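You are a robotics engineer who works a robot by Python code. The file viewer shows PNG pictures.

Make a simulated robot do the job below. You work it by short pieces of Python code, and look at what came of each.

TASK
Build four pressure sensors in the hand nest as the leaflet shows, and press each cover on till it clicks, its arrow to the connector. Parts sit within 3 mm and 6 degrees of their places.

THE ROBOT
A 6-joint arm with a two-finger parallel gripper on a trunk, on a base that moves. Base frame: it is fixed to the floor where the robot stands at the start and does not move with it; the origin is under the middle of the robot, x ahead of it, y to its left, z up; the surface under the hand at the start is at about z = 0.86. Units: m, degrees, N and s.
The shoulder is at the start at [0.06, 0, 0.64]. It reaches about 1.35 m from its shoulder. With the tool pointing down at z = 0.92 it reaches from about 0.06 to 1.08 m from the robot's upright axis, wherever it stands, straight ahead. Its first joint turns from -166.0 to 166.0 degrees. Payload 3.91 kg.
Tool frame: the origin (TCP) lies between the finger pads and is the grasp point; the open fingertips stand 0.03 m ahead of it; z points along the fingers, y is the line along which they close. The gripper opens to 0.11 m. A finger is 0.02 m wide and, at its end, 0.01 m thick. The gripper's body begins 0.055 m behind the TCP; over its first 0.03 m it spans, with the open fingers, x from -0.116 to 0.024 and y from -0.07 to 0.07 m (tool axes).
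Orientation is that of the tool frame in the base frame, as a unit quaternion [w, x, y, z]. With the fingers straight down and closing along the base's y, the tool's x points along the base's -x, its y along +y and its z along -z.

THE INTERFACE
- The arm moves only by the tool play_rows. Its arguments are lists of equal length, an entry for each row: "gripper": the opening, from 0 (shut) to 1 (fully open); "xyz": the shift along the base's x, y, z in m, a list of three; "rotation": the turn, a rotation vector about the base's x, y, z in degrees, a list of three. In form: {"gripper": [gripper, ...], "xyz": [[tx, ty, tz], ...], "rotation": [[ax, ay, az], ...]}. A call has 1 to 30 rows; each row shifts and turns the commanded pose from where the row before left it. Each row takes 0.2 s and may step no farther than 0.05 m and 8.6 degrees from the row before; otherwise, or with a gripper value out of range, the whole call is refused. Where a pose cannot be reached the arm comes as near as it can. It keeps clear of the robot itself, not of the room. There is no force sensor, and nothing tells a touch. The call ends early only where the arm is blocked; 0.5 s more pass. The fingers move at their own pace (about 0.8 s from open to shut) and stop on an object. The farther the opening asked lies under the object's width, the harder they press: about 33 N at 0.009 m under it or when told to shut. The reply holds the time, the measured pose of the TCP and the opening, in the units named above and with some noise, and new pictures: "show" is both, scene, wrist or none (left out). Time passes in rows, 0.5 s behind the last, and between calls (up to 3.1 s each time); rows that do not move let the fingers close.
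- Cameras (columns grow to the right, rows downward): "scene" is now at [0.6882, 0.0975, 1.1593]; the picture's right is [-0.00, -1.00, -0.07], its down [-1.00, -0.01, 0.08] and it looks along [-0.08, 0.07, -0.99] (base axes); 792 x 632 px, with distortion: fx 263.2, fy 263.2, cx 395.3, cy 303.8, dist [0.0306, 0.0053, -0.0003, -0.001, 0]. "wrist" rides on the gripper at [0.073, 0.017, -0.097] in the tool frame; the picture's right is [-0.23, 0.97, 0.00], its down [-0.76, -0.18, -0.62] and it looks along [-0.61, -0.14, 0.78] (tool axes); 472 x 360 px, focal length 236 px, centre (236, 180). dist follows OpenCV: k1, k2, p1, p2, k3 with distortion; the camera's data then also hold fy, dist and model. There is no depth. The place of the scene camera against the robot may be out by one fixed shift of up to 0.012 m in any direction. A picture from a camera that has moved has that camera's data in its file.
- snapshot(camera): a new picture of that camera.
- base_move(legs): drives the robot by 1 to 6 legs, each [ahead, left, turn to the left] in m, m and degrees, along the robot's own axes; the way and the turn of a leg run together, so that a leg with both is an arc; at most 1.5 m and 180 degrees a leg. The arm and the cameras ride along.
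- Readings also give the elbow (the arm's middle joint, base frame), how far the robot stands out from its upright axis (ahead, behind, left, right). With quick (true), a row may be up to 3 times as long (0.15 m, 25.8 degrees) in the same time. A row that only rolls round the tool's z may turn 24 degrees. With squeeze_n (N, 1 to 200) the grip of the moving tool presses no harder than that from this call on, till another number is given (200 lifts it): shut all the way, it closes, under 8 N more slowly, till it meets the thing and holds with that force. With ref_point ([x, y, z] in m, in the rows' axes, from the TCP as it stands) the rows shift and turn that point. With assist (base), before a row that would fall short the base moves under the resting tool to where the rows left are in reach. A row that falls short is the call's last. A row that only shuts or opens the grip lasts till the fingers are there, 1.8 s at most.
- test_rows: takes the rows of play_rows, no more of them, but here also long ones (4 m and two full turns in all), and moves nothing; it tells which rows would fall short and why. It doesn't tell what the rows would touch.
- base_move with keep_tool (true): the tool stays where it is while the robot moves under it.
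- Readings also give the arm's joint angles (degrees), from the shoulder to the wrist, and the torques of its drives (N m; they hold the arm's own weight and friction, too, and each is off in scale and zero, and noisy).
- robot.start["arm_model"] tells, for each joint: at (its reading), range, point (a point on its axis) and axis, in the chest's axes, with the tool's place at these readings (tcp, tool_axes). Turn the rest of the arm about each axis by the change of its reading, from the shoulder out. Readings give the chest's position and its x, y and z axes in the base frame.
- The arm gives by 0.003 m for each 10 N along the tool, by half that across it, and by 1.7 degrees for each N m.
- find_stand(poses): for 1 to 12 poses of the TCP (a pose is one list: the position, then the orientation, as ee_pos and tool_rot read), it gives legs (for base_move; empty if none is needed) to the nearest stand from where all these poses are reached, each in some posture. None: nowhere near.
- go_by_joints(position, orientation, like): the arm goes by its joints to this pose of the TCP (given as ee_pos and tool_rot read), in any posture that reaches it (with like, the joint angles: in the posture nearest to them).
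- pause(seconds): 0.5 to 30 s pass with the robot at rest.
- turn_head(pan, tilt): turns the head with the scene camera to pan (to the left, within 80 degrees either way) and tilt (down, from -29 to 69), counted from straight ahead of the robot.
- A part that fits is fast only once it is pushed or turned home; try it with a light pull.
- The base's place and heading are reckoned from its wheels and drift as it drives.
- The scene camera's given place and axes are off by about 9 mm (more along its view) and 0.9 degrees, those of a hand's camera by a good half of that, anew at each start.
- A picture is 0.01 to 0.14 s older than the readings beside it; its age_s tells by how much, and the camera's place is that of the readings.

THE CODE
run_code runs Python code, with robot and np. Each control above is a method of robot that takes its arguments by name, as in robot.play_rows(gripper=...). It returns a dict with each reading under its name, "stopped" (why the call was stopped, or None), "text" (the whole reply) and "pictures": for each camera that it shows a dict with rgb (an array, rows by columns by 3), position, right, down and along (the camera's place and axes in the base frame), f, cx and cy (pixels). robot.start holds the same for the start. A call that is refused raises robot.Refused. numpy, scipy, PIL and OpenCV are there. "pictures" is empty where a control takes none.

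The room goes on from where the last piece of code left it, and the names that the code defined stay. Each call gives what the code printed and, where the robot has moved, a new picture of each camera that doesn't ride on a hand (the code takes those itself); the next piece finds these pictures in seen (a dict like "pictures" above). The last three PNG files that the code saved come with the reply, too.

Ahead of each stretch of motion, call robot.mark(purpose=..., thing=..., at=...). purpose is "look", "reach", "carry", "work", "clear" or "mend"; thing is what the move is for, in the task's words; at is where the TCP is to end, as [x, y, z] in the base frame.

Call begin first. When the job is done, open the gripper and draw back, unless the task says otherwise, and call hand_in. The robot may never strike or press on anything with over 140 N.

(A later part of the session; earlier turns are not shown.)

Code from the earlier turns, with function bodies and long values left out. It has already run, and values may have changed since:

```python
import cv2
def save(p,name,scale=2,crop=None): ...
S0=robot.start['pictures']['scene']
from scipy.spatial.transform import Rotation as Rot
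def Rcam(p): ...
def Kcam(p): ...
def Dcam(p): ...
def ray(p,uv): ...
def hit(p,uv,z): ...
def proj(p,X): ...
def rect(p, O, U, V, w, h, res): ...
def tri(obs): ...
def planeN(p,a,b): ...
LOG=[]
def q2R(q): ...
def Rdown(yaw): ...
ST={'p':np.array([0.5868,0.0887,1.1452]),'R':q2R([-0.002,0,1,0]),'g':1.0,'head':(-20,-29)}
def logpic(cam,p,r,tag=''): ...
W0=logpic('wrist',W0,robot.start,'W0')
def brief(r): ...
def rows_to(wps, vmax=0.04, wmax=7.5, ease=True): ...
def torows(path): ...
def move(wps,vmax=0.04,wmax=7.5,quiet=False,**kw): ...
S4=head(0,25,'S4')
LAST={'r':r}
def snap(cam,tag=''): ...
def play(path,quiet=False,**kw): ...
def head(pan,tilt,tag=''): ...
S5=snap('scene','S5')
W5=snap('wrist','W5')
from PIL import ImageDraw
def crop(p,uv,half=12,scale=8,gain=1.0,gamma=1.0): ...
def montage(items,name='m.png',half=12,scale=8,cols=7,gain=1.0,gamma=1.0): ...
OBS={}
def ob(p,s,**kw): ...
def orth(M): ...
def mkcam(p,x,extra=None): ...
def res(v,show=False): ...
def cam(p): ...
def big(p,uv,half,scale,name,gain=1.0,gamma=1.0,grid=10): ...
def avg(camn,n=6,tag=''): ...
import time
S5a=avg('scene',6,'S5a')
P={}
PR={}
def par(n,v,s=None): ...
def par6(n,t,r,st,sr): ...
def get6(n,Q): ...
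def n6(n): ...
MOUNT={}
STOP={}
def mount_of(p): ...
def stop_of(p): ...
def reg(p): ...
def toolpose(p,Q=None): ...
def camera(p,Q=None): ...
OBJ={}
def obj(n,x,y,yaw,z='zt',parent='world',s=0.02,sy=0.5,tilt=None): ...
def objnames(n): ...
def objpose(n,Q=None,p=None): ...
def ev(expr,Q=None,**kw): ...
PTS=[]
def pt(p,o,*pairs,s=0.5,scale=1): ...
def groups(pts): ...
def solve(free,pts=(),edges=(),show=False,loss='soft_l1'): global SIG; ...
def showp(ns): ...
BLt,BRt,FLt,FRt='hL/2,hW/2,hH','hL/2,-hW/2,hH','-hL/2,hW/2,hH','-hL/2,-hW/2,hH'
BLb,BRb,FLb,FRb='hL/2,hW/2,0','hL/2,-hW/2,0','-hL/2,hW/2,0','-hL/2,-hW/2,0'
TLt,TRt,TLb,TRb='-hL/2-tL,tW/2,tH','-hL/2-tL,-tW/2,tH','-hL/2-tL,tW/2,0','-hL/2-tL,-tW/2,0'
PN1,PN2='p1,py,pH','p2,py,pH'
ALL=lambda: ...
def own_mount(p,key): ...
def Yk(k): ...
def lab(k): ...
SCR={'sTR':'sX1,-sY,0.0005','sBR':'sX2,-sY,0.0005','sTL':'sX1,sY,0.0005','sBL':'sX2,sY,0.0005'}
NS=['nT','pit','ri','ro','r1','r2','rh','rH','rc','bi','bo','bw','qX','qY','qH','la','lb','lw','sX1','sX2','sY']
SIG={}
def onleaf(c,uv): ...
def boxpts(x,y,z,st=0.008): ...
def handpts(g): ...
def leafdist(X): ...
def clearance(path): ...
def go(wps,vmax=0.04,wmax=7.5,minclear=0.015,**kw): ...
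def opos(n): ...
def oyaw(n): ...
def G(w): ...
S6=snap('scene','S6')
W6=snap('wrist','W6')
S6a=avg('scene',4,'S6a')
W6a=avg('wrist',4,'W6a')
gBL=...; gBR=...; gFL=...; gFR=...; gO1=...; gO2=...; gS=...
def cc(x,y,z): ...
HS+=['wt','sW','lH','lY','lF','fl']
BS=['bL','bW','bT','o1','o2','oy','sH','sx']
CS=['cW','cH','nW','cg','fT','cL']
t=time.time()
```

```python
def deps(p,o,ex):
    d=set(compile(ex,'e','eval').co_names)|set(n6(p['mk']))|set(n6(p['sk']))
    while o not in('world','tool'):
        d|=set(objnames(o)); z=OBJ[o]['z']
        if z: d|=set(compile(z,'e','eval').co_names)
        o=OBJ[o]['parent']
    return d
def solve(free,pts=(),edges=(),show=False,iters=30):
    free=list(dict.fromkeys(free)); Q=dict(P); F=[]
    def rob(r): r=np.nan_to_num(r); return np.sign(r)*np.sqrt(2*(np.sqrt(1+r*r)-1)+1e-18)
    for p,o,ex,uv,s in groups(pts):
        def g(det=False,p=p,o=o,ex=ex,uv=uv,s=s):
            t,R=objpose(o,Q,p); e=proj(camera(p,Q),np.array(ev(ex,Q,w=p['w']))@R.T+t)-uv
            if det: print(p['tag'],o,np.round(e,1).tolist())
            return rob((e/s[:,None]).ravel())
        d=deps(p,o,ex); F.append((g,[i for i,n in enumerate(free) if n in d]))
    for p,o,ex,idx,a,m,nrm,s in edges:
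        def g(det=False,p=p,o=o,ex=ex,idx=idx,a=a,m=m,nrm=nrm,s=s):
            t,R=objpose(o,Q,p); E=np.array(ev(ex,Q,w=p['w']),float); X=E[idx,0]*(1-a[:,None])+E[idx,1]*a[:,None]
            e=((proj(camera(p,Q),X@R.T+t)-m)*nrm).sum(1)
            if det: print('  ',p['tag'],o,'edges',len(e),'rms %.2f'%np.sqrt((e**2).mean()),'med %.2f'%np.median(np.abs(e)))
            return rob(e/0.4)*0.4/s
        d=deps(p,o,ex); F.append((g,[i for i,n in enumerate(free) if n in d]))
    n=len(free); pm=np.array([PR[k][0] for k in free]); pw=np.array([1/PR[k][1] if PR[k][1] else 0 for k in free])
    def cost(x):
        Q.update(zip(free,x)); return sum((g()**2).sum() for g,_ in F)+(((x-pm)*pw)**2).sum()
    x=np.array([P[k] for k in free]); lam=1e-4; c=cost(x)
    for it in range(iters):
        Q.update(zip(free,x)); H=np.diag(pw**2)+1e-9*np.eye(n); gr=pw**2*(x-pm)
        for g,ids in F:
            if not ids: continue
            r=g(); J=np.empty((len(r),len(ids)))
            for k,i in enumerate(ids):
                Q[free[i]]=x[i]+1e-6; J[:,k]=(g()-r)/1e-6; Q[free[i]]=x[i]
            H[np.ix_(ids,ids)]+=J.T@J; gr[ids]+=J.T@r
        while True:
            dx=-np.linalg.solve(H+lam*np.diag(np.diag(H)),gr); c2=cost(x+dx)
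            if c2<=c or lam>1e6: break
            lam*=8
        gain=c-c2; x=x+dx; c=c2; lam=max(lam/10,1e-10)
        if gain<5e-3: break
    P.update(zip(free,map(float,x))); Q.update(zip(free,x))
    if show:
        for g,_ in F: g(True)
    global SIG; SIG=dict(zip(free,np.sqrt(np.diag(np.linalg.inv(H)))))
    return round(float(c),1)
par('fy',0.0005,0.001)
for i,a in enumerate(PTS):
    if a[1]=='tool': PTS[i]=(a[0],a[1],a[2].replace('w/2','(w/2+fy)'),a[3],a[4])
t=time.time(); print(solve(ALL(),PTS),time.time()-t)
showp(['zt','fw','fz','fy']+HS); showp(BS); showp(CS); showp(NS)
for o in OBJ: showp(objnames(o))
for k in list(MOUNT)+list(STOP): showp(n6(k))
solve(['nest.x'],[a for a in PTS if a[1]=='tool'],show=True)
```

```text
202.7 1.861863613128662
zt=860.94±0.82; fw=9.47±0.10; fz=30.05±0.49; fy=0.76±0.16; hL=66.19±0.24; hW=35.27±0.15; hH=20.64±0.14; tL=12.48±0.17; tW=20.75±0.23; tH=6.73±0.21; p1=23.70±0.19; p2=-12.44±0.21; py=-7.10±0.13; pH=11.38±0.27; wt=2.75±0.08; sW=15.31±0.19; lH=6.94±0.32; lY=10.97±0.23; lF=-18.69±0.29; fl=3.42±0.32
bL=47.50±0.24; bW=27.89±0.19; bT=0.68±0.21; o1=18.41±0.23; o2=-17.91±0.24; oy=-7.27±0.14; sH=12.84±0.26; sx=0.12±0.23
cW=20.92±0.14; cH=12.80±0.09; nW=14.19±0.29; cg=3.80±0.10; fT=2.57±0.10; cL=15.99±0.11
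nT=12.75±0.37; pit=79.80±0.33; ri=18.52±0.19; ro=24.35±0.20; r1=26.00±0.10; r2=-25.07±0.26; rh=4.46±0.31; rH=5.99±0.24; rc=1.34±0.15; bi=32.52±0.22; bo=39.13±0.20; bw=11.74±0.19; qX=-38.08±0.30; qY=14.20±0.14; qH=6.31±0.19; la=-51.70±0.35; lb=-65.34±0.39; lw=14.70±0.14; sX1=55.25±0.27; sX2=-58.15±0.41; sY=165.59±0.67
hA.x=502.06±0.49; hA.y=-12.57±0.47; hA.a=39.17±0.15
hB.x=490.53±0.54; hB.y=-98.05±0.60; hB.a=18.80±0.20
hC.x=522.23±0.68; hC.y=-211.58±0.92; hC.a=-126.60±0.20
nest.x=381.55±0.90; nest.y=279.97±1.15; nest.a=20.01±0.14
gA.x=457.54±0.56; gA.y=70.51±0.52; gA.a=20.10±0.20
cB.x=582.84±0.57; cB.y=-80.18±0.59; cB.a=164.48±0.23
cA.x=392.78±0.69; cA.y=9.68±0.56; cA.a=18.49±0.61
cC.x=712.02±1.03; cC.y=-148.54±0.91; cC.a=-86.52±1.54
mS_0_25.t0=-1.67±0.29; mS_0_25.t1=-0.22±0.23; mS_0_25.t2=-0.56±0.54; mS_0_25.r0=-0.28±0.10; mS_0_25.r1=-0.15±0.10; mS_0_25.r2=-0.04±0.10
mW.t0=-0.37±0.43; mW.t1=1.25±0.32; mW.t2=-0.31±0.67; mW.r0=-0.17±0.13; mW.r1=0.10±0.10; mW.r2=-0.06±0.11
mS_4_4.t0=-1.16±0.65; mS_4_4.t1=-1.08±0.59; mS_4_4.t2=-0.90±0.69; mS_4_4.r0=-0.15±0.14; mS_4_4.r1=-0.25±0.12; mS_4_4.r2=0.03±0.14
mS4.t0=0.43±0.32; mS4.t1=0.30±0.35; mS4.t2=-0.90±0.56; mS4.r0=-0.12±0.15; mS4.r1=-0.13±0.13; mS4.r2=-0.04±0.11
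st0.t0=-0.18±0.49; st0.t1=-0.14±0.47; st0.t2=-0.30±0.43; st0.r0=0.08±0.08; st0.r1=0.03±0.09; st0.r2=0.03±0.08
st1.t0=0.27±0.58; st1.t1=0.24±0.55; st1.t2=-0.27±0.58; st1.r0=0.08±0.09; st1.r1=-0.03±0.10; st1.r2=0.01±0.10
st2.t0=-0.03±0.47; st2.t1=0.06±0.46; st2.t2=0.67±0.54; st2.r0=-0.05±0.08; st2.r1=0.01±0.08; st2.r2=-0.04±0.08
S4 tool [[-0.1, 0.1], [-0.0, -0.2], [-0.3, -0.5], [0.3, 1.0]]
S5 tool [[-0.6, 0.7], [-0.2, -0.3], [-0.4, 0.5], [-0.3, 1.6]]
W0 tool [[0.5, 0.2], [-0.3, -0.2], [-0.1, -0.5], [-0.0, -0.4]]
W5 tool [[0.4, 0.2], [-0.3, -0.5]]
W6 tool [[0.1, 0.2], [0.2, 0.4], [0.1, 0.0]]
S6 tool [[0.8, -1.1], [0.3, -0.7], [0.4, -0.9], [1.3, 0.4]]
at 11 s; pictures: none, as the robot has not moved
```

```python
def rectE(x0,x1,y0,y1,z): 
    c=[f'{x0},{y0},{z}',f'{x1},{y0},{z}',f'{x1},{y1},{z}',f'{x0},{y1},{z}']; return [(c[i],c[(i+1)%4]) for i in range(4)]
def polyE(c,close=True): return [(c[i],c[(i+1)%len(c)]) for i in range(len(c)-(0 if close else 1))]
def vertE(xys,z0,z1): return [(f'{xy},{z0}',f'{xy},{z1}') for xy in xys]
def boxE(x0,x1,y0,y1,z0,z1): return rectE(x0,x1,y0,y1,z0)+rectE(x0,x1,y0,y1,z1)+vertE([f'{x},{y}' for x in(x0,x1) for y in(y0,y1)],z0,z1)
def circE(cx,cy,r,z,n=20):
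    k=2/(1+np.cos(np.pi/n)); return polyE([f'{cx}+({r})*{k*np.cos(a):.5f},{cy}+({r})*{k*np.sin(a):.5f},{z}' for a in np.arange(n)*2*np.pi/n])
MODEL={}
def model(n,edges,boxes,cyls=()): MODEL[n]=dict(ex='['+','.join(f'(({a}),({b}))' for a,b in edges)+']',boxes='['+','.join(f'({b})' for b in boxes)+']',cyls='['+','.join(f'({b})' for b in cyls)+']')
rim=['-hL/2,sW/2','-hL/2,hW/2','hL/2,hW/2','hL/2,-hW/2','-hL/2,-hW/2','-hL/2,-sW/2','-hL/2+wt,-sW/2','-hL/2+wt,-hW/2+wt','hL/2-wt,-hW/2+wt','hL/2-wt,hW/2-wt','-hL/2+wt,hW/2-wt','-hL/2+wt,sW/2']
foot=['-hL/2,tW/2','-hL/2,hW/2','hL/2,hW/2','hL/2,-hW/2','-hL/2,-hW/2','-hL/2,-tW/2','-hL/2-tL,-tW/2','-hL/2-tL,tW/2']
HE=polyE([c+',hH' for c in rim])+polyE([c+',0' for c in foot])+vertE(rim[1:5],0,'hH')+vertE([rim[0],rim[5],rim[6],rim[11]],'tH','hH')+polyE([c+',tH' for c in ['-hL/2,-tW/2','-hL/2-tL,-tW/2','-hL/2-tL,tW/2','-hL/2,tW/2']],False)+[('-hL/2+wt,sW/2,tH','-hL/2+wt,-sW/2,tH')]+vertE(foot[6:8],0,'tH')
HB=['-hL/2,hL/2,hW/2-wt,hW/2,0,hH','-hL/2,hL/2,-hW/2,-hW/2+wt,0,hH','hL/2-wt,hL/2,-hW/2,hW/2,0,hH','-hL/2,-hL/2+wt,sW/2,hW/2,0,hH','-hL/2,-hL/2+wt,-hW/2,-sW/2,0,hH','-hL/2,hL/2,-hW/2,hW/2,0,fl','-hL/2-tL,-hL/2+wt,-tW/2,tW/2,0,tH']
model('h',HE,HB)
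par('sR',0.0052,0.003); par('oR',0.0021,0.002); par('dR',0.0013,0.001)
model('g',boxE('-bL/2','bL/2','-bW/2','bW/2',0,'bT')+circE('o1','oy','oR','bT',10)+circE('o2','oy','oR','bT',10)+circE('sx',0,'dR','sH',8),['-bL/2,bL/2,-bW/2,bW/2,0,bT'],['sx,0,sR,0,sH'])
cout=[cc(a,b,'t').rsplit(',',1)[0] for a,b in ['F+','F-','f-','fm','bm','b-','B-','B+','b+','bp','fp','f+']]
model('c',polyE([c+',cH' for c in cout])+polyE([c+',0' for c in cout])+vertE([cout[i] for i in (0,1,2,5,6,7,8,11)],0,'cH'),['cg/2,cg/2+fT,-cW/2,cW/2,0,cH','-cg/2-cL,cg/2+fT,-nW/2,nW/2,0,cH','-cg/2-cL,-cg/2,-cW/2,cW/2,0,cH'])
NE=[];NB=[]
for k in (1,2,3,4):
    y=Yk(k); NE+=polyE(lab(k))
    for b in [('r2','r1',f'{y}+ri',f'{y}+ro'),('r2','r1',f'{y}-ro',f'{y}-ri'),('bi','bo',f'{y}-bw',f'{y}+bw')]:
        NE+=rectE(*b,0)+vertE([f'{x},{yy}' for x in b[:2] for yy in b[2:]],0,'rh'); NB.append(','.join(b)+',0,rh'); NB.append(f'{b[0]}+rc/2,{b[1]}-rc/2,{b[2]}+rc/2,{b[3]}-rc/2,0,rH')
model('n',NE,NB)
model('t',[(f'{sx}*fw,{sy}*(w/2+fy),-fz+0.002',f'{sx}*fw,{sy}*(w/2+fy),0.0') for sx in(1,-1) for sy in(1,-1)]+[(f'-fw*0.7,{sy}*(w/2+fy),-fz',f'fw*0.7,{sy}*(w/2+fy),-fz') for sy in(1,-1)],
  ['-0.0108,0.0108,w/2-0.0006,w/2+0.0125,-0.031,0.06','-0.0108,0.0108,-w/2-0.0125,-w/2+0.0006,-0.031,0.06','-0.0115,0.0115,w/2,w/2+0.02,-0.003,0.06','-0.0115,0.0115,-w/2-0.02,-w/2,-0.003,0.06','-0.027,0.024,-0.08,0.08,0.052,0.12'])
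KIND={'nest':'n','tool':'t'}
def kind(o): return KIND.get(o,o[0])
def hidden(p,X,occ,c):
    hid=np.zeros(len(X),bool); eps=0.00012
    for o in occ:
        t,R=objpose(o,P,p); A=(X-t)@R; B=(c['position']-t)@R; D=B-A; D=np.where(np.abs(D)<1e-12,1e-12,D); M=MODEL[kind(o)]
        for b in ev(M['boxes'],P,w=p['w']):
            lo=np.array(b[0::2])+eps; hi=np.array(b[1::2])-eps
            t1=(lo-A)/D; t2=(hi-A)/D; a=np.minimum(t1,t2).max(1); bb=np.maximum(t1,t2).min(1)
            hid|=(bb>np.maximum(a,0))&(a<1)
        for cx,cy,r,z0,z1 in ev(M['cyls'],P,w=p['w']):
            r-=2*eps; a2=A[:,:2]-[cx,cy]; qa=(D[:,:2]**2).sum(1); qb=(a2*D[:,:2]).sum(1); disc=qb*qb-qa*((a2**2).sum(1)-r*r); sq=np.sqrt(np.maximum(disc,0))
            t1=(z0+eps-A[:,2])/D[:,2]; t2=(z1-eps-A[:,2])/D[:,2]
            a=np.maximum((-qb-sq)/qa,np.minimum(t1,t2)); bb=np.minimum((-qb+sq)/qa,np.maximum(t1,t2))
            hid|=(disc>0)&(bb>np.maximum(a,0))&(a<1)
    return hid
def samples(p,o,occ=(),step=2.0,margin=1.5):
    reg(p); c=camera(p); t,R=objpose(o,P,p); ex=MODEL[kind(o)]['ex']; E=np.array(ev(ex,P,w=p['w']),float)@R.T+t
    ln=np.nan_to_num(np.linalg.norm(proj(c,E[:,0])-proj(c,E[:,1]),axis=1)); idx=[];a=[]
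    for i,l in enumerate(ln):
        if l<0.5 or l>900: continue
        m=min(margin,l*0.5); n=max(1,int((l-2*m)/step)+1); aa=(np.linspace(m,l-m,n) if n>1 else np.array([l/2]))/l; idx+=[i]*n; a+=list(aa)
    idx=np.array(idx,int); a=np.array(a); 
    if len(idx)==0: return ex,idx,a,np.zeros((0,2)),np.zeros((0,2))
    X=E[idx,0]*(1-a[:,None])+E[idx,1]*a[:,None]
    uv=proj(c,X); tg=proj(c,X+(E[idx,1]-E[idx,0])*1e-3)-uv; tg/=np.linalg.norm(tg,axis=1,keepdims=True)+1e-12; nr=np.c_[-tg[:,1],tg[:,0]]
    H,W=p['rgb'].shape[:2]; oc=list(dict.fromkeys(([o] if o!='tool' else [])+list(occ)+(['tool'] if o!='tool' else [])))
    ok=(uv[:,0]>4)&(uv[:,0]<W-4)&(uv[:,1]>4)&(uv[:,1]<H-4)&~hidden(p,X,oc,c)
    return ex,idx[ok],a[ok],uv[ok],nr[ok]
from scipy.ndimage import map_coordinates, gaussian_filter1d
def measure(p,o,occ=(),rng=3.0,thr=6.0,sep=2.2,s=1.0):
    ex,idx,a,uv,nr=samples(p,o,occ)
    if len(idx)==0: return None
    d=uv[:,None]-uv[None]; dn=np.abs((d*nr[:,None]).sum(2)); dt=np.abs(d[...,0]*nr[:,None,1]-d[...,1]*nr[:,None,0])
    amb=((dn<sep)&(dn>0.35)&(dt<1.2)&(idx[:,None]!=idx[None])&(np.abs(nr@nr.T)>0.97)).any(1)
    ts=np.arange(-rng-1.5,rng+1.51,0.25); tg=np.c_[nr[:,1],-nr[:,0]]; im=p['rgb'].astype(np.float32); prof=0
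    for k in(-0.7,0,0.7):
        Z=uv[:,None]+ts[None,:,None]*nr[:,None]+k*tg[:,None]-0.5
        prof=prof+cv2.remap(im,Z[...,0].astype(np.float32),Z[...,1].astype(np.float32),cv2.INTER_CUBIC)/3
    g=np.linalg.norm(gaussian_filter1d(prof,2.2,axis=1,order=1,mode='nearest')*4,axis=2)/1.732
    pk=np.zeros_like(g,bool); pk[:,1:-1]=(g[:,1:-1]>=g[:,:-2])&(g[:,1:-1]>g[:,2:]); pk&=np.abs(ts)[None]<=rng
    sc=np.where(pk,np.sqrt(g)*np.exp(-0.5*(ts/(rng*0.75))**2)[None]*(g>thr),0); j=sc.argmax(1); ok=(sc.max(1)>0)&~amb; j=np.clip(j,1,len(ts)-2); I=np.arange(len(j))
    den=g[I,j-1]-2*g[I,j]+g[I,j+1]; off=ts[j]+0.25*0.5*(g[I,j-1]-g[I,j+1])/np.where(np.abs(den)<1e-9,-1,den)
    if ok.sum()==0: return None
    return (p,o,ex,idx[ok],a[ok],(uv+nr*off[:,None])[ok],nr[ok],s*(1.0 if p['cam']=='scene' else 1.4))
def efit(free,items,rngs=(5,3,2),pts=(),show=True,thr=6.0):
    for k,rg in enumerate(rngs):
        E=[e for e in (measure(it[0],it[1],it[2] if len(it)>2 else (),rg,thr) for it in items) if e]
        c=solve(free,pts,E,show=show and k==len(rngs)-1)
    return E
def overlay(p,items,uv=None,half=100,scale=7,name='a.png',gain=1.5,gamma=0.8,marks=()):
    SS=[samples(p,it[0],it[1] if len(it)>1 else (),step=1.5,margin=0.3)[3] for it in [(i,) if isinstance(i,str) else i for i in items]]
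    if uv is None: uv=np.round((SS[0].max(0)+SS[0].min(0))/2)
    c=big(p,uv,half,scale,name,gain,gamma); d=ImageDraw.Draw(c)
    for S,col in zip(SS,[(255,0,0),(0,255,255),(255,0,255),(0,255,0),(255,255,0),(0,0,255)]*3):
        for q in (S-uv+half)*scale: d.ellipse([q[0]-1,q[1]-1,q[0]+1,q[1]+1],fill=col)
    for o,e in marks:
        t,R=objpose(o,P,p); q=(proj(camera(p),R@np.array(ev(e,P,w=p['w']),float)+t)[0]-uv+half)*scale
        d.line([q[0]-7,q[1],q[0]+7,q[1]],fill=(0,255,0)); d.line([q[0],q[1]-7,q[0],q[1]+7],fill=(0,255,0))
    c.save(name); return c
items=[(p,o,['hA','hB','hC']) for p in (S5a,S6a,W6a,W5,S0) for o in ('hA','hB','hC','gA','cA','cB')]+[(S5a,'nest'),(W5,'nest'),(S0,'nest'),(S4,'nest'),(W6a,'nest'),(W6a,'cC'),(S0,'cC'),(S4,'cC')]
t=time.time(); EDG=efit(ALL(),items,rngs=(2,1.5),pts=PTS,show=True); print(time.time()-t)
showp(['zt','fw','fz','fy']+HS); showp(BS+['oR','dR']); showp(CS); showp(NS)
for o in OBJ: showp(objnames(o))
for k in list(MOUNT)+list(STOP): showp(n6(k))
overlay(S6a,['hA','tool','gA'],uv=(330,360),half=190,scale=4,gain=2)
```

```text
S5 hA [[-0.2, -0.0], [0.2, -0.0], [-0.0, 0.2], [0.2, 0.2], [-0.4, 0.3], [-0.2, 0.1], [0.1, 0.3], [0.4, 0.4]]
S5 hB [[1.6, 1.2], [0.3, 0.2], [-1.7, -0.4], [0.4, 0.4], [-0.3, 0.2], [-0.0, -0.3], [-0.5, 0.6], [0.2, 0.3], [0.1, 0.3], [0.0, -0.4]]
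S5 hC [[0.6, 0.9], [0.3, 0.1], [-0.9, 0.5], [0.2, 0.6], [-0.1, -0.1], [-0.2, 0.0], [-0.6, -0.4], [0.4, -0.1], [0.7, 0.5], [-0.6, 0.4], [-0.3, -0.0]]
S0 hA [[-0.3, -0.2], [-0.1, 0.2], [-0.1, 0.7], [0.3, 0.3], [0.6, -0.0]]
S0 hB [[-0.1, -0.1], [-0.3, 0.1], [0.0, 0.5], [-0.1, 0.2], [0.3, 0.7], [-0.1, -0.4]]
S4 hA [[-0.3, -0.2], [-0.3, -0.0], [0.0, 0.4], [0.6, 0.5]]
S4 hB [[-0.3, -0.2], [-0.1, 0.1], [0.4, 0.3], [0.2, 0.4], [0.1, 0.7]]
S4 hC [[-0.5, 0.5], [0.3, 0.4], [0.6, 0.0], [-0.3, 0.3], [-0.6, 0.3], [-0.6, -0.3]]
W5 hA [[-0.1, 0.9], [0.6, 0.8], [-0.1, 1.6], [-0.1, 1.8], [-0.0, -0.7], [-0.4, 0.4]]
W5 hB [[0.1, 0.8], [0.3, 0.6], [-1.2, 1.1], [-0.4, 0.6], [-0.7, -0.3], [0.1, -0.2], [-0.4, 0.3], [-0.1, 0.1]]
W5 hC [[-0.6, 0.3], [0.7, -0.0], [0.1, 0.9], [-0.3, 0.6], [0.7, -0.4]]
S0 world [[-0.1, 0.1], [-0.1, 0.0], [0.1, 0.1], [0.8, 0.4], [-0.3, -0.0], [0.4, 0.0]]
S4 world [[0.0, -0.2], [0.1, -0.1], [-0.3, -0.1], [-0.4, -0.5], [0.3, 0.0], [-0.2, 0.0]]
S5 world [[0.0, -0.0], [-0.0, -0.2]]
W5 world [[-0.2, 0.1], [0.0, -0.8]]
W0 world [[-0.1, 0.3], [0.4, -0.1], [0.6, 0.2], [0.2, 0.0]]
S4 tool [[-0.1, 0.2], [-0.1, -0.2], [-0.2, -0.6], [0.4, 0.8]]
S5 tool [[-0.7, 0.6], [-0.4, -0.4], [-0.5, 0.5], [-0.5, 1.6]]
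W0 tool [[0.3, 0.2], [-0.5, -0.1], [-0.2, -0.4], [-0.1, -0.3]]
W5 tool [[0.2, 0.3], [-0.4, -0.4]]
S5 nest [[-0.2, -0.2], [0.1, 0.1], [-0.1, 0.1], [-0.2, 0.1], [-0.1, -0.3], [0.0, -0.4], [-0.1, 0.2], [-0.1, -0.0], [-0.0, 0.2], [-0.7, -0.2], [0.1, 0.2], [0.0, 0.0], [0.3, 0.2], [0.0, 0.3], [-0.3, 0.3], [0.1, 0.4], [0.4, 0.7], [0.4, -0.2], [0.0, 0.2], [-0.8, -0.1], [0.6, 0.3], [-0.4, -0.4], [0.3, 0.0], [-0.8, 0.0], [0.2, 0.1], [0.0, 0.1], [-0.2, -0.0], [0.4, -0.4], [0.2, 0.1], [0.4, 0.2], [-0.2, -0.3], [0.3, 0.1]]
S0 nest [[-0.2, 0.1], [0.1, -0.2], [0.2, -0.1], [-0.2, -0.2], [0.2, 0.0], [0.1, 0.1], [0.2, 0.2], [0.1, 0.0], [0.1, 0.1], [0.4, 0.2], [0.2, 0.3], [0.5, 0.2], [-0.1, 0.1], [0.1, -0.1], [-0.2, 0.5], [-0.1, -0.0], [-0.4, 0.7], [0.2, 0.3], [-0.2, 0.3], [-0.0, 0.0], [-1.1, 1.2], [-0.1, 0.9]]
W5 nest [[-0.3, 0.0], [0.6, 0.0], [0.6, -0.7], [0.3, -0.4], [-0.3, 0.8], [-0.2, 0.8], [0.1, 1.2]]
S4 nest [[0.5, 0.2], [0.1, 0.3], [-0.3, 0.3]]
S6 hA [[0.2, -0.1], [-0.8, -0.1], [-0.3, -0.3], [-0.5, -0.3], [-0.2, 0.3], [-0.1, 0.2], [0.2, 0.3], [-0.6, 0.1], [0.5, -0.2], [-0.2, -0.3], [-0.1, 0.2], [-0.4, 0.1], [-0.3, 0.6], [0.2, 0.1], [-0.7, 0.0], [0.5, -0.1], [-0.3, 0.2], [-0.4, -0.4], [-0.2, -0.1], [-0.4, 0.1], [0.2, -0.0]]
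W6 hA [[-0.1, 0.3], [0.4, 0.4], [-0.1, -0.2], [0.1, -0.2], [0.6, -1.2], [-0.9, 0.2], [-0.0, -0.1], [-0.2, 0.2], [0.6, -0.5], [-0.5, 0.1], [-0.7, 0.2], [-1.0, 0.2]]
W6 hB [[-0.1, 0.4], [-0.7, 0.7], [0.3, 1.0], [0.1, 0.0], [-0.2, 0.5]]
S6 hB [[0.3, 0.5], [-1.0, -0.8], [-0.4, -2.1], [-0.7, -0.4]]
S6 hC [[-0.5, 0.8], [-0.7, -1.5], [-0.3, 1.3], [0.4, 0.3], [0.2, 0.5], [0.0, 0.5]]
S6 nest [[-2.6, -0.0]]
W6 tool [[-0.0, 0.2], [-0.0, 0.4], [-0.2, 0.1]]
S6 tool [[0.9, -1.2], [0.2, -0.8], [0.2, -0.9], [1.1, 0.4]]
S6 gA [[-0.3, -0.7], [1.3, -0.4], [0.1, 0.2], [1.2, 0.4], [0.0, 1.3], [0.0, 0.1], [0.1, 0.1], [0.2, -0.1], [0.1, 0.2]]
W6 gA [[-0.1, -0.3], [0.5, 0.2], [0.3, -0.2], [-0.2, 0.0], [0.2, 0.0], [0.2, -0.1], [-0.1, 0.2]]
S5 gA [[0.2, -0.1], [0.1, -0.5], [0.2, 0.1], [-0.1, 0.1], [-0.1, -0.3], [-0.2, 0.1], [0.4, -0.2]]
S0 gA [[0.4, 0.4]]
S4 gA [[0.4, -0.1]]
S6 cB [[0.0, 0.1], [-0.0, -0.2], [-0.0, -0.6], [0.3, 0.4], [-0.4, -0.1], [0.3, -0.1], [-0.5, 0.1], [0.2, -0.1], [-0.1, -0.0], [0.0, -0.4], [0.0, 0.2], [0.1, -0.1], [-0.3, -0.2], [-0.2, 0.3], [-0.8, 0.1], [-0.5, 0.4]]
W6 cB [[-0.0, -0.3], [0.3, -0.3], [0.4, -0.3], [0.3, -0.8]]
S5 cB [[-0.4, 0.0], [-0.0, -0.2], [-1.1, -0.1], [-0.5, 0.1], [-0.2, 0.3], [-0.0, -0.1]]
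S5 cA [[-0.1, -0.2], [-0.1, -0.0], [0.3, 0.0], [-0.3, 0.2]]
S6 cA [[-0.6, 0.2], [-0.8, -0.5]]
S0 cA [[-0.2, 0.0], [-0.1, -0.1]]
W6 cC [[0.0, -0.5], [0.5, -0.1], [0.0, -0.5], [-0.1, -0.4], [0.1, -1.3]]
S0 cC [[0.9, 0.0], [-1.1, 1.5]]
   S5a hA edges 293 rms 0.23 med 0.14
   S5a hB edges 287 rms 0.32 med 0.13
   S5a hC edges 315 rms 0.29 med 0.11
   S5a gA edges 197 rms 0.35 med 0.22
   S5a cA edges 58 rms 0.20 med 0.12
   S5a cB edges 140 rms 0.26 med 0.18
   S6a hA edges 442 rms 0.36 med 0.17
   S6a hB edges 258 rms 0.30 med 0.18
   S6a hC edges 337 rms 0.40 med 0.19
   S6a gA edges 105 rms 0.32 med 0.22
   S6a cA edges 75 rms 0.31 med 0.15
   S6a cB edges 276 rms 0.38 med 0.23
   W6a hA edges 257 rms 0.32 med 0.19
   W6a hB edges 269 rms 0.19 med 0.13
   W6a gA edges 145 rms 0.38 med 0.24
   W6a cB edges 74 rms 0.30 med 0.13
   W5 hA edges 74 rms 0.36 med 0.19
   W5 hB edges 145 rms 0.30 med 0.12
   W5 hC edges 118 rms 0.29 med 0.20
   W5 gA edges 87 rms 0.29 med 0.21
   W5 cA edges 37 rms 0.48 med 0.24
   W5 cB edges 14 rms 0.33 med 0.40
   S0 hA edges 168 rms 0.15 med 0.10
   S0 hB edges 228 rms 0.23 med 0.09
   S0 hC edges 208 rms 0.21 med 0.10
   S0 gA edges 130 rms 0.40 med 0.21
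   S0 cA edges 79 rms 0.17 med 0.10
   S0 cB edges 48 rms 0.28 med 0.16
   S5a nest edges 306 rms 0.35 med 0.10
   W5 nest edges 145 rms 0.45 med 0.31
   S0 nest edges 349 rms 0.55 med 0.10
   S4 nest edges 241 rms 0.32 med 0.07
   W6a nest edges 20 rms 0.21 med 0.21
   W6a cC edges 35 rms 0.46 med 0.37
   S0 cC edges 72 rms 0.36 med 0.21
   S4 cC edges 74 rms 0.24 med 0.19
12.845276594161987
zt=861.46±0.79; fw=9.44±0.09; fz=30.04±0.49; fy=0.66±0.15; hL=66.11±0.21; hW=35.38±0.11; hH=20.81±0.08; tL=12.50±0.08; tW=20.84±0.14; tH=7.12±0.07; p1=23.56±0.19; p2=-12.51±0.19; py=-7.15±0.12; pH=11.32±0.24; wt=2.82±0.03; sW=15.06±0.11; lH=6.95±0.30; lY=11.01±0.23; lF=-18.75±0.28; fl=3.58±0.29
bL=47.79±0.18; bW=28.22±0.13; bT=0.47±0.12; o1=18.39±0.15; o2=-17.88±0.17; oy=-7.13±0.10; sH=12.82±0.18; sx=0.20±0.16; oR=2.18±0.10; dR=1.47±0.13
cW=20.89±0.09; cH=12.73±0.06; nW=14.03±0.18; cg=3.78±0.07; fT=2.58±0.06; cL=15.82±0.08
nT=13.08±0.22; pit=79.61±0.26; ri=18.37±0.12; ro=24.40±0.13; r1=26.00±0.10; r2=-25.07±0.23; rh=4.24±0.21; rH=5.91±0.23; rc=1.42±0.15; bi=32.25±0.16; bo=38.84±0.18; bw=11.85±0.15; qX=-37.93±0.27; qY=14.16±0.14; qH=6.16±0.18; la=-51.56±0.28; lb=-65.17±0.32; lw=14.73±0.10; sX1=55.07±0.27; sX2=-57.89±0.39; sY=165.20±0.56
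hA.x=502.22±0.45; hA.y=-12.44±0.44; hA.a=39.22±0.13
hB.x=490.75±0.50; hB.y=-97.75±0.55; hB.a=18.77±0.15
hC.x=522.25±0.64; hC.y=-211.11±0.83; hC.a=-126.68±0.14
nest.x=381.75±0.83; nest.y=279.17±1.00; nest.a=20.13±0.13
gA.x=457.66±0.50; gA.y=70.28±0.48; gA.a=20.15±0.17
cB.x=582.86±0.53; cB.y=-80.00±0.55; cB.a=164.60±0.18
cA.x=392.96±0.60; cA.y=9.78±0.50; cA.a=18.30±0.43
cC.x=710.76±0.82; cC.y=-148.02±0.81; cC.a=-87.66±0.63
mS_0_25.t0=-1.45±0.26; mS_0_25.t1=-0.22±0.21; mS_0_25.t2=-0.46±0.53; mS_0_25.r0=-0.25±0.08; mS_0_25.r1=-0.14±0.09; mS_0_25.r2=-0.07±0.10
mW.t0=-0.88±0.35; mW.t1=1.52±0.25; mW.t2=0.00±0.64; mW.r0=-0.08±0.10; mW.r1=0.01±0.08; mW.r2=-0.11±0.10
mS_4_4.t0=-1.36±0.51; mS_4_4.t1=-0.77±0.46; mS_4_4.t2=-0.40±0.59; mS_4_4.r0=-0.27±0.11; mS_4_4.r1=-0.18±0.09; mS_4_4.r2=-0.01±0.13
mS4.t0=0.58±0.30; mS4.t1=0.41±0.32; mS4.t2=-0.76±0.54; mS4.r0=-0.14±0.12; mS4.r1=-0.08±0.12; mS4.r2=-0.03±0.11
st0.t0=-0.01±0.47; st0.t1=-0.07±0.45; st0.t2=-0.06±0.42; st0.r0=0.10±0.07; st0.r1=0.01±0.08; st0.r2=0.03±0.08
st1.t0=0.37±0.55; st1.t1=0.46±0.51; st1.t2=-0.45±0.55; st1.r0=0.07±0.09; st1.r1=-0.04±0.10; st1.r2=0.03±0.09
st2.t0=0.14±0.44; st2.t1=0.13±0.43; st2.t2=1.12±0.53; st2.r0=-0.08±0.07; st2.r1=0.05±0.07; st2.r2=-0.05±0.07
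at 11 s; pictures: a.png
```

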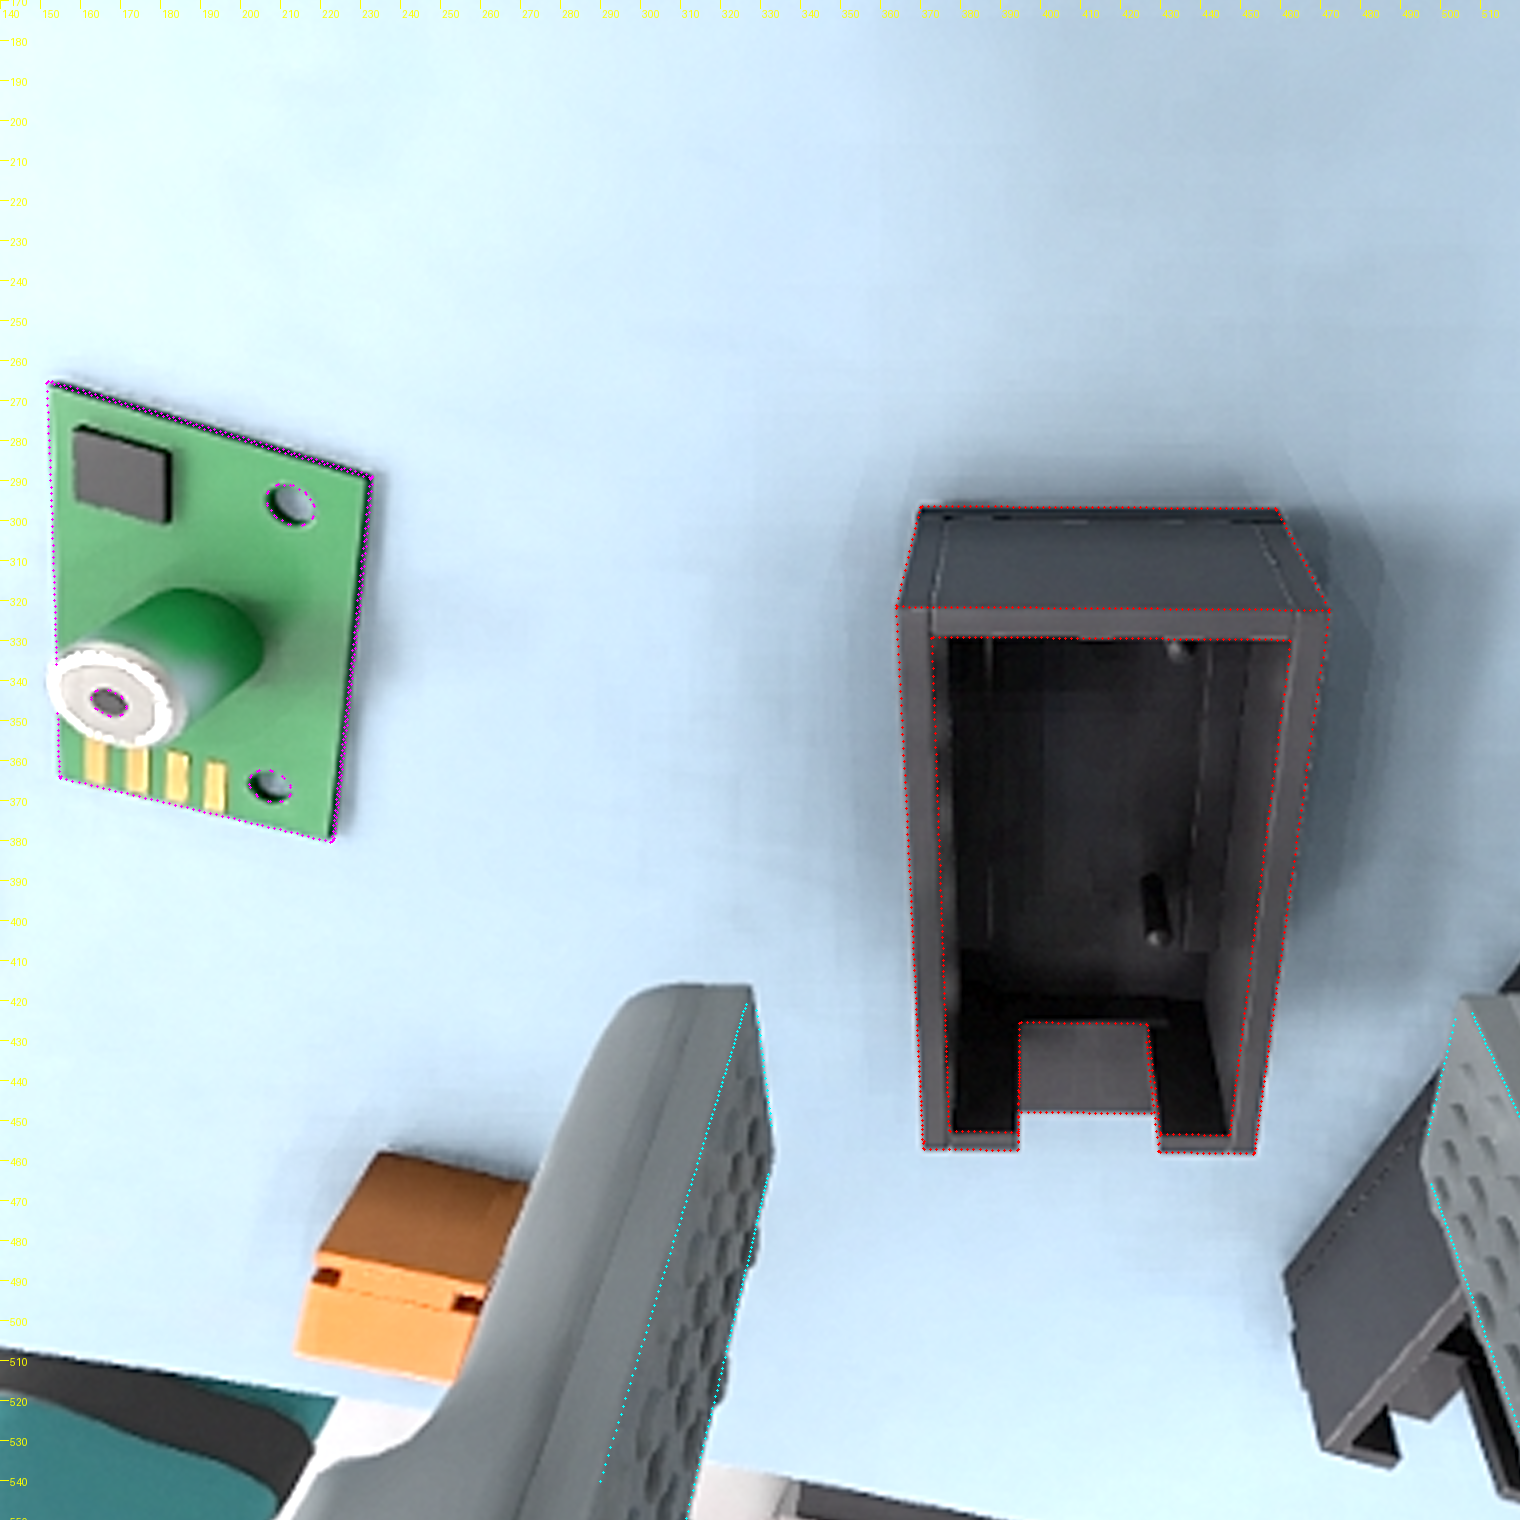

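```python
par('wx',0,0.007); par('wy',0,0.007)
def camera(p,Q=None):
    Q=Q or P; e,Rt=toolpose(p,Q); t,R=get6(p['mk'],Q); m=MOUNT[p['mk']]
    Rc=Rt@m[1]@R; c={k:p[k] for k in ('f','cx','cy','fy','dist','rgb','tag') if k in p}
    c['position']=e+Rt@(m[0]+t)
    if p['cam']=='scene': c['position']=c['position']+np.array([Q['wx'],Q['wy'],0])
    c['right'],c['down'],c['along']=Rc.T; return c
_deps=deps
def deps(p,o,ex): return _deps(p,o,ex)|({'wx','wy'} if p['cam']=='scene' else set())
S4['mk']='mS_0_25'
for n in n6('mS4'): del P[n]
del MOUNT['mS4']
par('bT',0.0015,0.0001)
for k in MOUNT:
    for a in range(3): PR[f'{k}.t{a}']=(0,0.01)
print(solve(ALL(),PTS))
EDG=efit(ALL(),items,rngs=(2,1.5),pts=PTS,show=False)
solve(['nest.x'],[a for a in PTS if a[1]=='tool'],show=True); print(solve(ALL(),PTS,EDG))
showp(['zt','fw','fz','fy','wx','wy']+HS); showp(BS+['oR','dR']); showp(CS); showp(NS)
for o in OBJ: showp(objnames(o))
for k in list(MOUNT)+list(STOP): showp(n6(k))
def rel(o,p):
    t,R=objpose(o,P,p); t0,R0=objpose('tool',P,p); return np.round(R0.T@(t-t0)*1000,2),np.round(Rot.from_matrix(R0.T@R).as_rotvec(degrees=True),2)
print(rel('hA',S6))
```

```text
207.3
S4 tool [[-0.2, 0.3], [-0.2, -0.2], [0.1, -0.2], [0.6, 1.0]]
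S5 tool [[-0.1, 0.1], [0.1, -0.9], [0.0, -0.1], [0.1, 0.9]]
W0 tool [[0.6, 0.1], [-0.3, -0.3], [-0.2, -0.5], [-0.0, -0.5]]
W5 tool [[0.5, 0.1], [-0.3, -0.6]]
W6 tool [[0.2, 0.1], [0.2, 0.2], [-0.0, -0.0]]
S6 tool [[0.7, -0.6], [-0.0, -0.4], [-0.5, -0.4], [0.5, 0.7]]
592.9
zt=860.98±0.80; fw=9.40±0.09; fz=30.01±0.50; fy=0.65±0.15; wx=-0.14±0.22; wy=3.53±0.29; hL=66.27±0.21; hW=35.49±0.11; hH=20.91±0.08; tL=12.52±0.08; tW=20.90±0.14; tH=7.18±0.07; p1=23.63±0.19; p2=-12.52±0.20; py=-7.17±0.12; pH=11.42±0.24; wt=2.83±0.03; sW=15.11±0.11; lH=7.07±0.30; lY=11.03±0.23; lF=-18.77±0.28; fl=3.66±0.30
bL=47.41±0.19; bW=27.74±0.13; bT=1.23±0.08; o1=18.44±0.16; o2=-17.81±0.17; oy=-7.30±0.10; sH=13.18±0.17; sx=0.05±0.17; oR=2.16±0.09; dR=1.47±0.13
cW=20.95±0.09; cH=12.81±0.06; nW=14.07±0.19; cg=3.80±0.07; fT=2.58±0.06; cL=15.87±0.08
nT=13.30±0.22; pit=79.67±0.26; ri=18.44±0.11; ro=24.36±0.13; r1=26.00±0.10; r2=-25.17±0.23; rh=4.35±0.21; rH=5.88±0.22; rc=1.46±0.14; bi=32.25±0.16; bo=39.04±0.16; bw=11.78±0.14; qX=-38.02±0.27; qY=14.18±0.14; qH=6.18±0.17; la=-51.66±0.28; lb=-65.26±0.32; lw=14.75±0.10; sX1=55.13±0.27; sX2=-58.00±0.39; sY=165.28±0.56
hA.x=502.07±0.45; hA.y=-12.59±0.44; hA.a=39.26±0.13
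hB.x=490.65±0.50; hB.y=-98.14±0.55; hB.a=18.80±0.14
hC.x=522.31±0.63; hC.y=-211.78±0.83; hC.a=-126.69±0.14
nest.x=381.51±0.82; nest.y=279.31±0.99; nest.a=20.13±0.13
gA.x=457.68±0.51; gA.y=70.31±0.47; gA.a=20.17±0.16
cB.x=583.05±0.52; cB.y=-80.35±0.55; cB.a=164.59±0.18
cA.x=392.56±0.60; cA.y=9.64±0.50; cA.a=18.45±0.43
cC.x=711.18±0.81; cC.y=-148.32±0.80; cC.a=-87.57±0.62
mS_0_25.t0=0.44±0.32; mS_0_25.t1=-3.05±0.35; mS_0_25.t2=-0.64±0.54; mS_0_25.r0=-0.19±0.07; mS_0_25.r1=-0.06±0.08; mS_0_25.r2=-0.08±0.09
mW.t0=-1.06±0.35; mW.t1=1.36±0.23; mW.t2=-0.40±0.65; mW.r0=0.02±0.09; mW.r1=0.01±0.08; mW.r2=-0.12±0.10
mS_4_4.t0=-1.44±0.54; mS_4_4.t1=-4.10±0.49; mS_4_4.t2=-0.35±0.60; mS_4_4.r0=-0.31±0.09; mS_4_4.r1=-0.18±0.07; mS_4_4.r2=-0.08±0.11
st0.t0=0.05±0.47; st0.t1=-0.25±0.45; st0.t2=-0.10±0.41; st0.r0=0.12±0.07; st0.r1=0.04±0.07; st0.r2=0.01±0.07
st1.t0=0.56±0.54; st1.t1=0.73±0.51; st1.t2=-0.25±0.53; st1.r0=0.03±0.07; st1.r1=-0.08±0.08; st1.r2=0.02±0.07
st2.t0=-0.10±0.44; st2.t1=0.03±0.43; st2.t2=0.94±0.52; st2.r0=-0.04±0.07; st2.r1=0.11±0.07; st2.r2=-0.04±0.07
(array([ -0.36,  -1.  , -68.16]), array([-0.15, -0.07,  0.15]))
at 11 s; pictures: none, as the robot has not moved
```

```python
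print(LAST['r']['stands out'])
def headpts(tilt):
    b=boxpts((-0.045,0.10),(-0.08,0.08),(-0.045,0.045)); a=np.radians(tilt)
    return np.array([-0.086,0,-0.13])+b[:,:1]*np.array([np.sin(a),0,np.cos(a)])+b[:,1:2]*np.array([0,1,0])+b[:,2:3]*np.array([-np.cos(a),0,np.sin(a)])
HANDB=np.vstack([boxpts((-0.03,0.03),(-0.075,0.075),(-0.2,-0.055)),headpts(25),boxpts((0.03,0.1),(-0.015,0.05),(-0.14,-0.08)),boxpts((-0.05,0.05),(-0.05,0.05),(-0.30,-0.2))])
def Rz(a): return Rot.from_euler('z',a,degrees=True)
def cmdyaw(): return np.degrees(np.arctan2(*( -ST['R'].as_matrix()[[1,0],0])))
yaw=39.3
tgt=ST['p']+Rz(yaw).apply([-0.0003,-0.0008,-0.0296])
robot.mark(purpose="reach",thing="housing",at=list(tgt))
path=rows_to([(tgt,Rdown(yaw),G(0.046))],vmax=0.015)+[(tgt,Rdown(yaw),G(0.046)),(tgt,Rdown(yaw),G(0.027))]
r=play(path)
S7=snap('scene','S7'); W7=snap('wrist','W7')
save(W7,'w.png',3)
```

```text
[0.61, 0.305, 0.305, 0.305]
t 12.5 ee [0.5006, -0.0124, 0.8999] err mm [-1.4  0.8  1.7] rot err [ 0.33 -0.25 -0.15] w 0.0347 stopped None
  j [1.8, -13.9, 0.0, 121.4, 0.4, 72.3, -40.9] tq [-0.42, -7.85, -0.83, -17.82, 0.11, -0.05, -0.07]
at 13 s; pictures: scene, w.png
```

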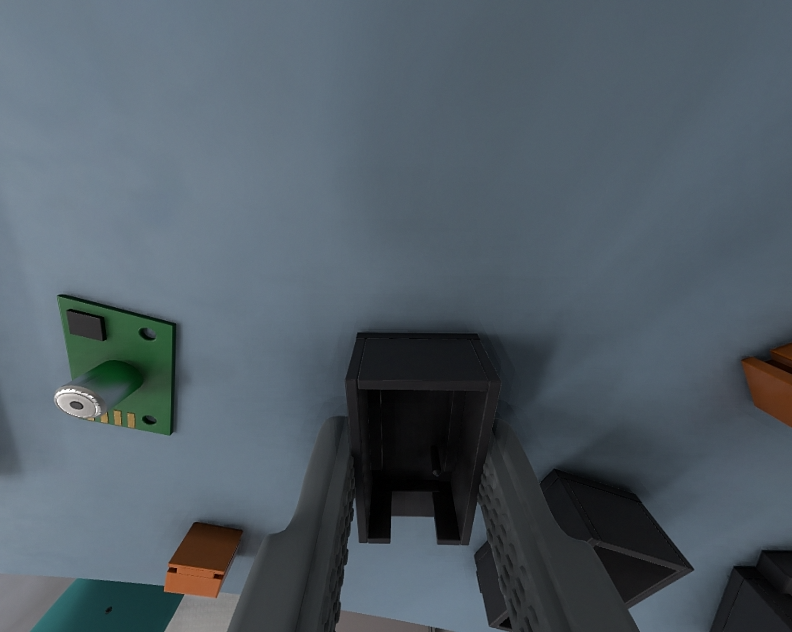

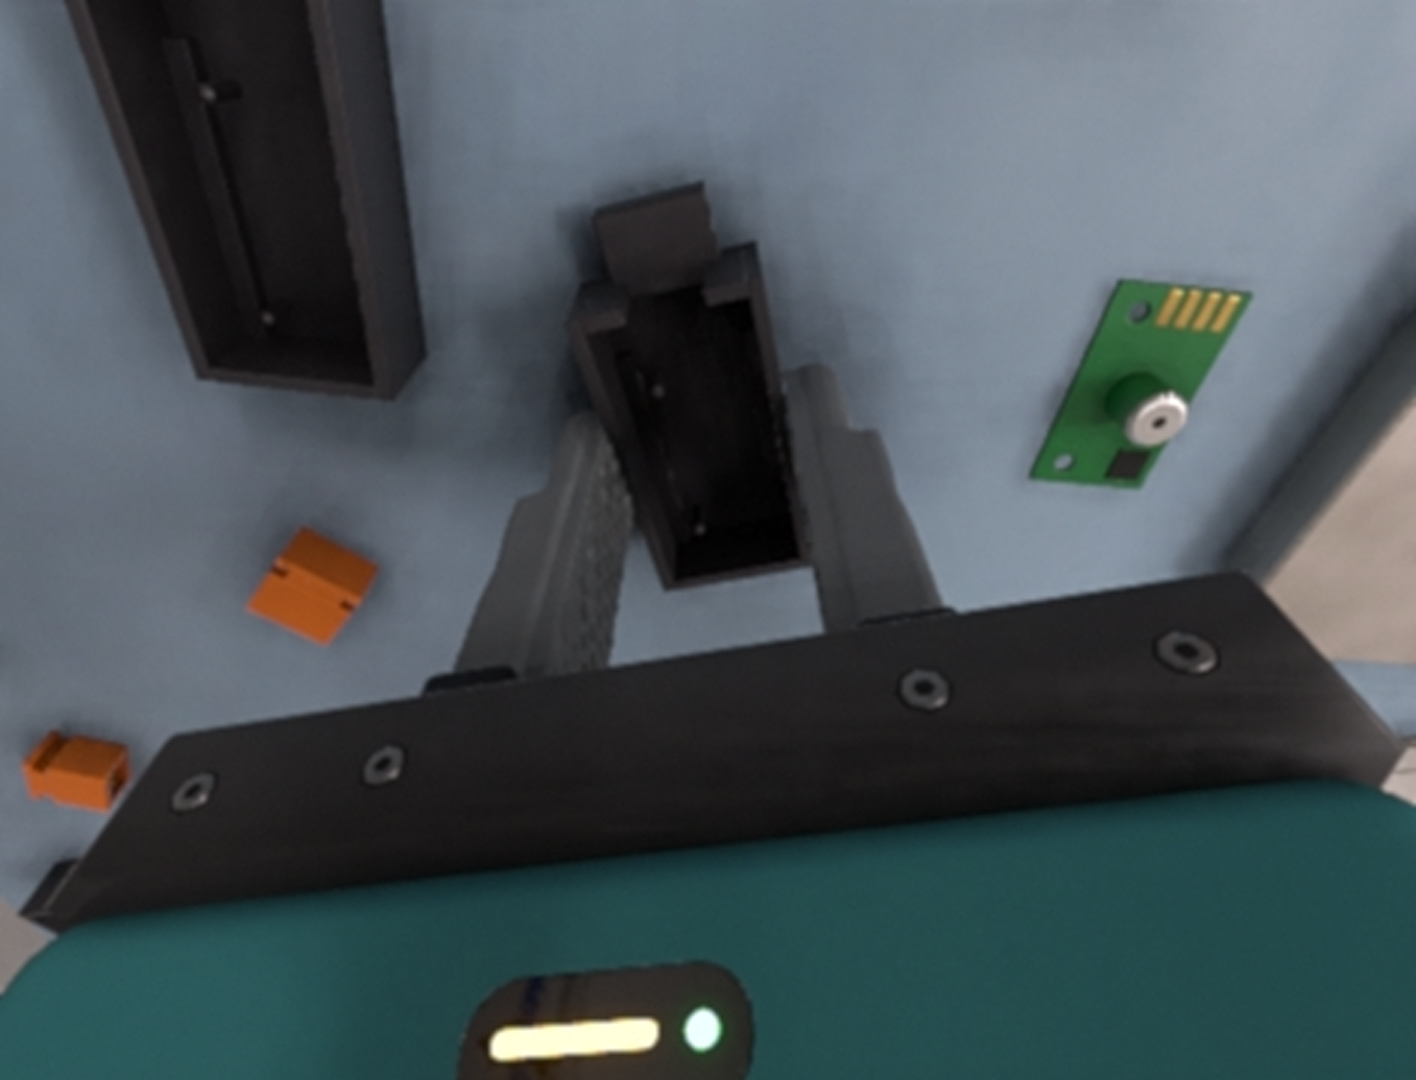

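```python
def held(n,kindc,x,y,z,yaw=0,sxy=0.004,sz=0.003,sa=0.1,tilt=0.03):
    KIND[n]=kindc; obj(n,x,y,yaw,z=(z,sz),parent='tool',s=sxy,sy=sa,tilt=tilt)
def stopinfo(p):
    e,R=toolpose(p); 
    m=MOUNT[p['mk']]
    print('true-read mm',np.round((e-p['ee'])*1e3,2),'true-cmd mm',np.round((e-p['cmd_p'])*1e3,2),'rot-cmd',np.round((Rot.from_matrix(R)*p['cmd_R'].inv()).as_rotvec(degrees=True),2))
def loosen(p,st=0.002,sr=0.004):
    reg(p)
    for a in range(3): PR[f"{p['sk']}.t{a}"]=(0,st); PR[f"{p['sk']}.r{a}"]=(0,sr)
reg(S7); reg(W7); loosen(S7)
held('H1','h',0.001,0,-0.040)
it7=[(p,o,['H1','hB']) for p in (S7,W7) for o in ('gA','hB','cA','cB','H1')]
efit(n6(S7['sk'])+objnames('H1'),it7,rngs=(6,4,2))
stopinfo(S7); showp(objnames('H1')); 
for p in (S0,S5,S6): stopinfo(p)
def wristtool(p):
    Rc=orth(Rcam(p)); Rn=Rot.from_euler('zyx',[106.62,-37.41,10.25],degrees=True).as_matrix(); Rt=Rc@Rn.T
    return np.array(p['position'])-Rt@np.array([0.073,0.017,-0.097]),Rt
for p in (W0,W5,W6,W7):
    e,R=wristtool(p); print(p['tag'],'camtool-read',np.round((e-p['ee'])*1e3,2),'camtool-true',np.round((e-toolpose(p)[0])*1e3,2),np.round(Rot.from_matrix(R@toolpose(p)[1].T).as_rotvec(degrees=True),2))
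overlay(S7,['H1','gA'],uv=(300,420),half=250,scale=3,gain=2)
```

```text
S7 gA edges 349 rms 0.26 med 0.19
   S7 hB edges 214 rms 0.37 med 0.22
   S7 cA edges 111 rms 0.53 med 0.36
   S7 cB edges 123 rms 0.31 med 0.21
   S7 H1 edges 513 rms 0.56 med 0.21
   W7 gA edges 83 rms 0.59 med 0.42
   W7 hB edges 329 rms 0.25 med 0.17
   W7 cB edges 88 rms 0.28 med 0.22
   W7 H1 edges 233 rms 0.39 med 0.22
true-read mm [1.16 0.07 0.49] true-cmd mm [-0.28  0.86  2.23] rot-cmd [ 0.5  -0.09 -0.2 ]
H1.x=0.27±0.05; H1.y=-0.06±0.04; H1.a=0.17±0.05; H1.z=-39.14±0.04; H1.rx=-0.35±0.13; H1.ry=0.22±0.05
true-read mm [ 0.56  0.73 -0.25] true-cmd mm [ 0.46  0.63 -0.25] rot-cmd [ 0.03 -0.08  0.02]
true-read mm [ 0.05 -0.25 -0.1 ] true-cmd mm [0.45 0.85 1.  ] rot-cmd [ 0.4  -0.12  0.03]
true-read mm [-0.1   0.03  0.94] true-cmd mm [0.13 0.7  1.38] rot-cmd [ 0.07  0.15 -0.05]
W0 camtool-read [ 1.28  1.73 -0.29] camtool-true [ 0.72  1.   -0.04] [-0.02 -0.    0.06]
W5 camtool-read [-0.39 -0.24  0.65] camtool-true [-0.44  0.01  0.74] [-0.13  0.01 -0.01]
W6 camtool-read [-0.   -0.21 -0.64] camtool-true [ 0.1  -0.24 -1.58] [-0.02 -0.09 -0.05]
W7 camtool-read [ 0.94 -0.35 -0.91] camtool-true [-0.22 -0.42 -1.4 ] [-0.11 -0.05 -0.05]
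at 13 s; pictures: a.png
```

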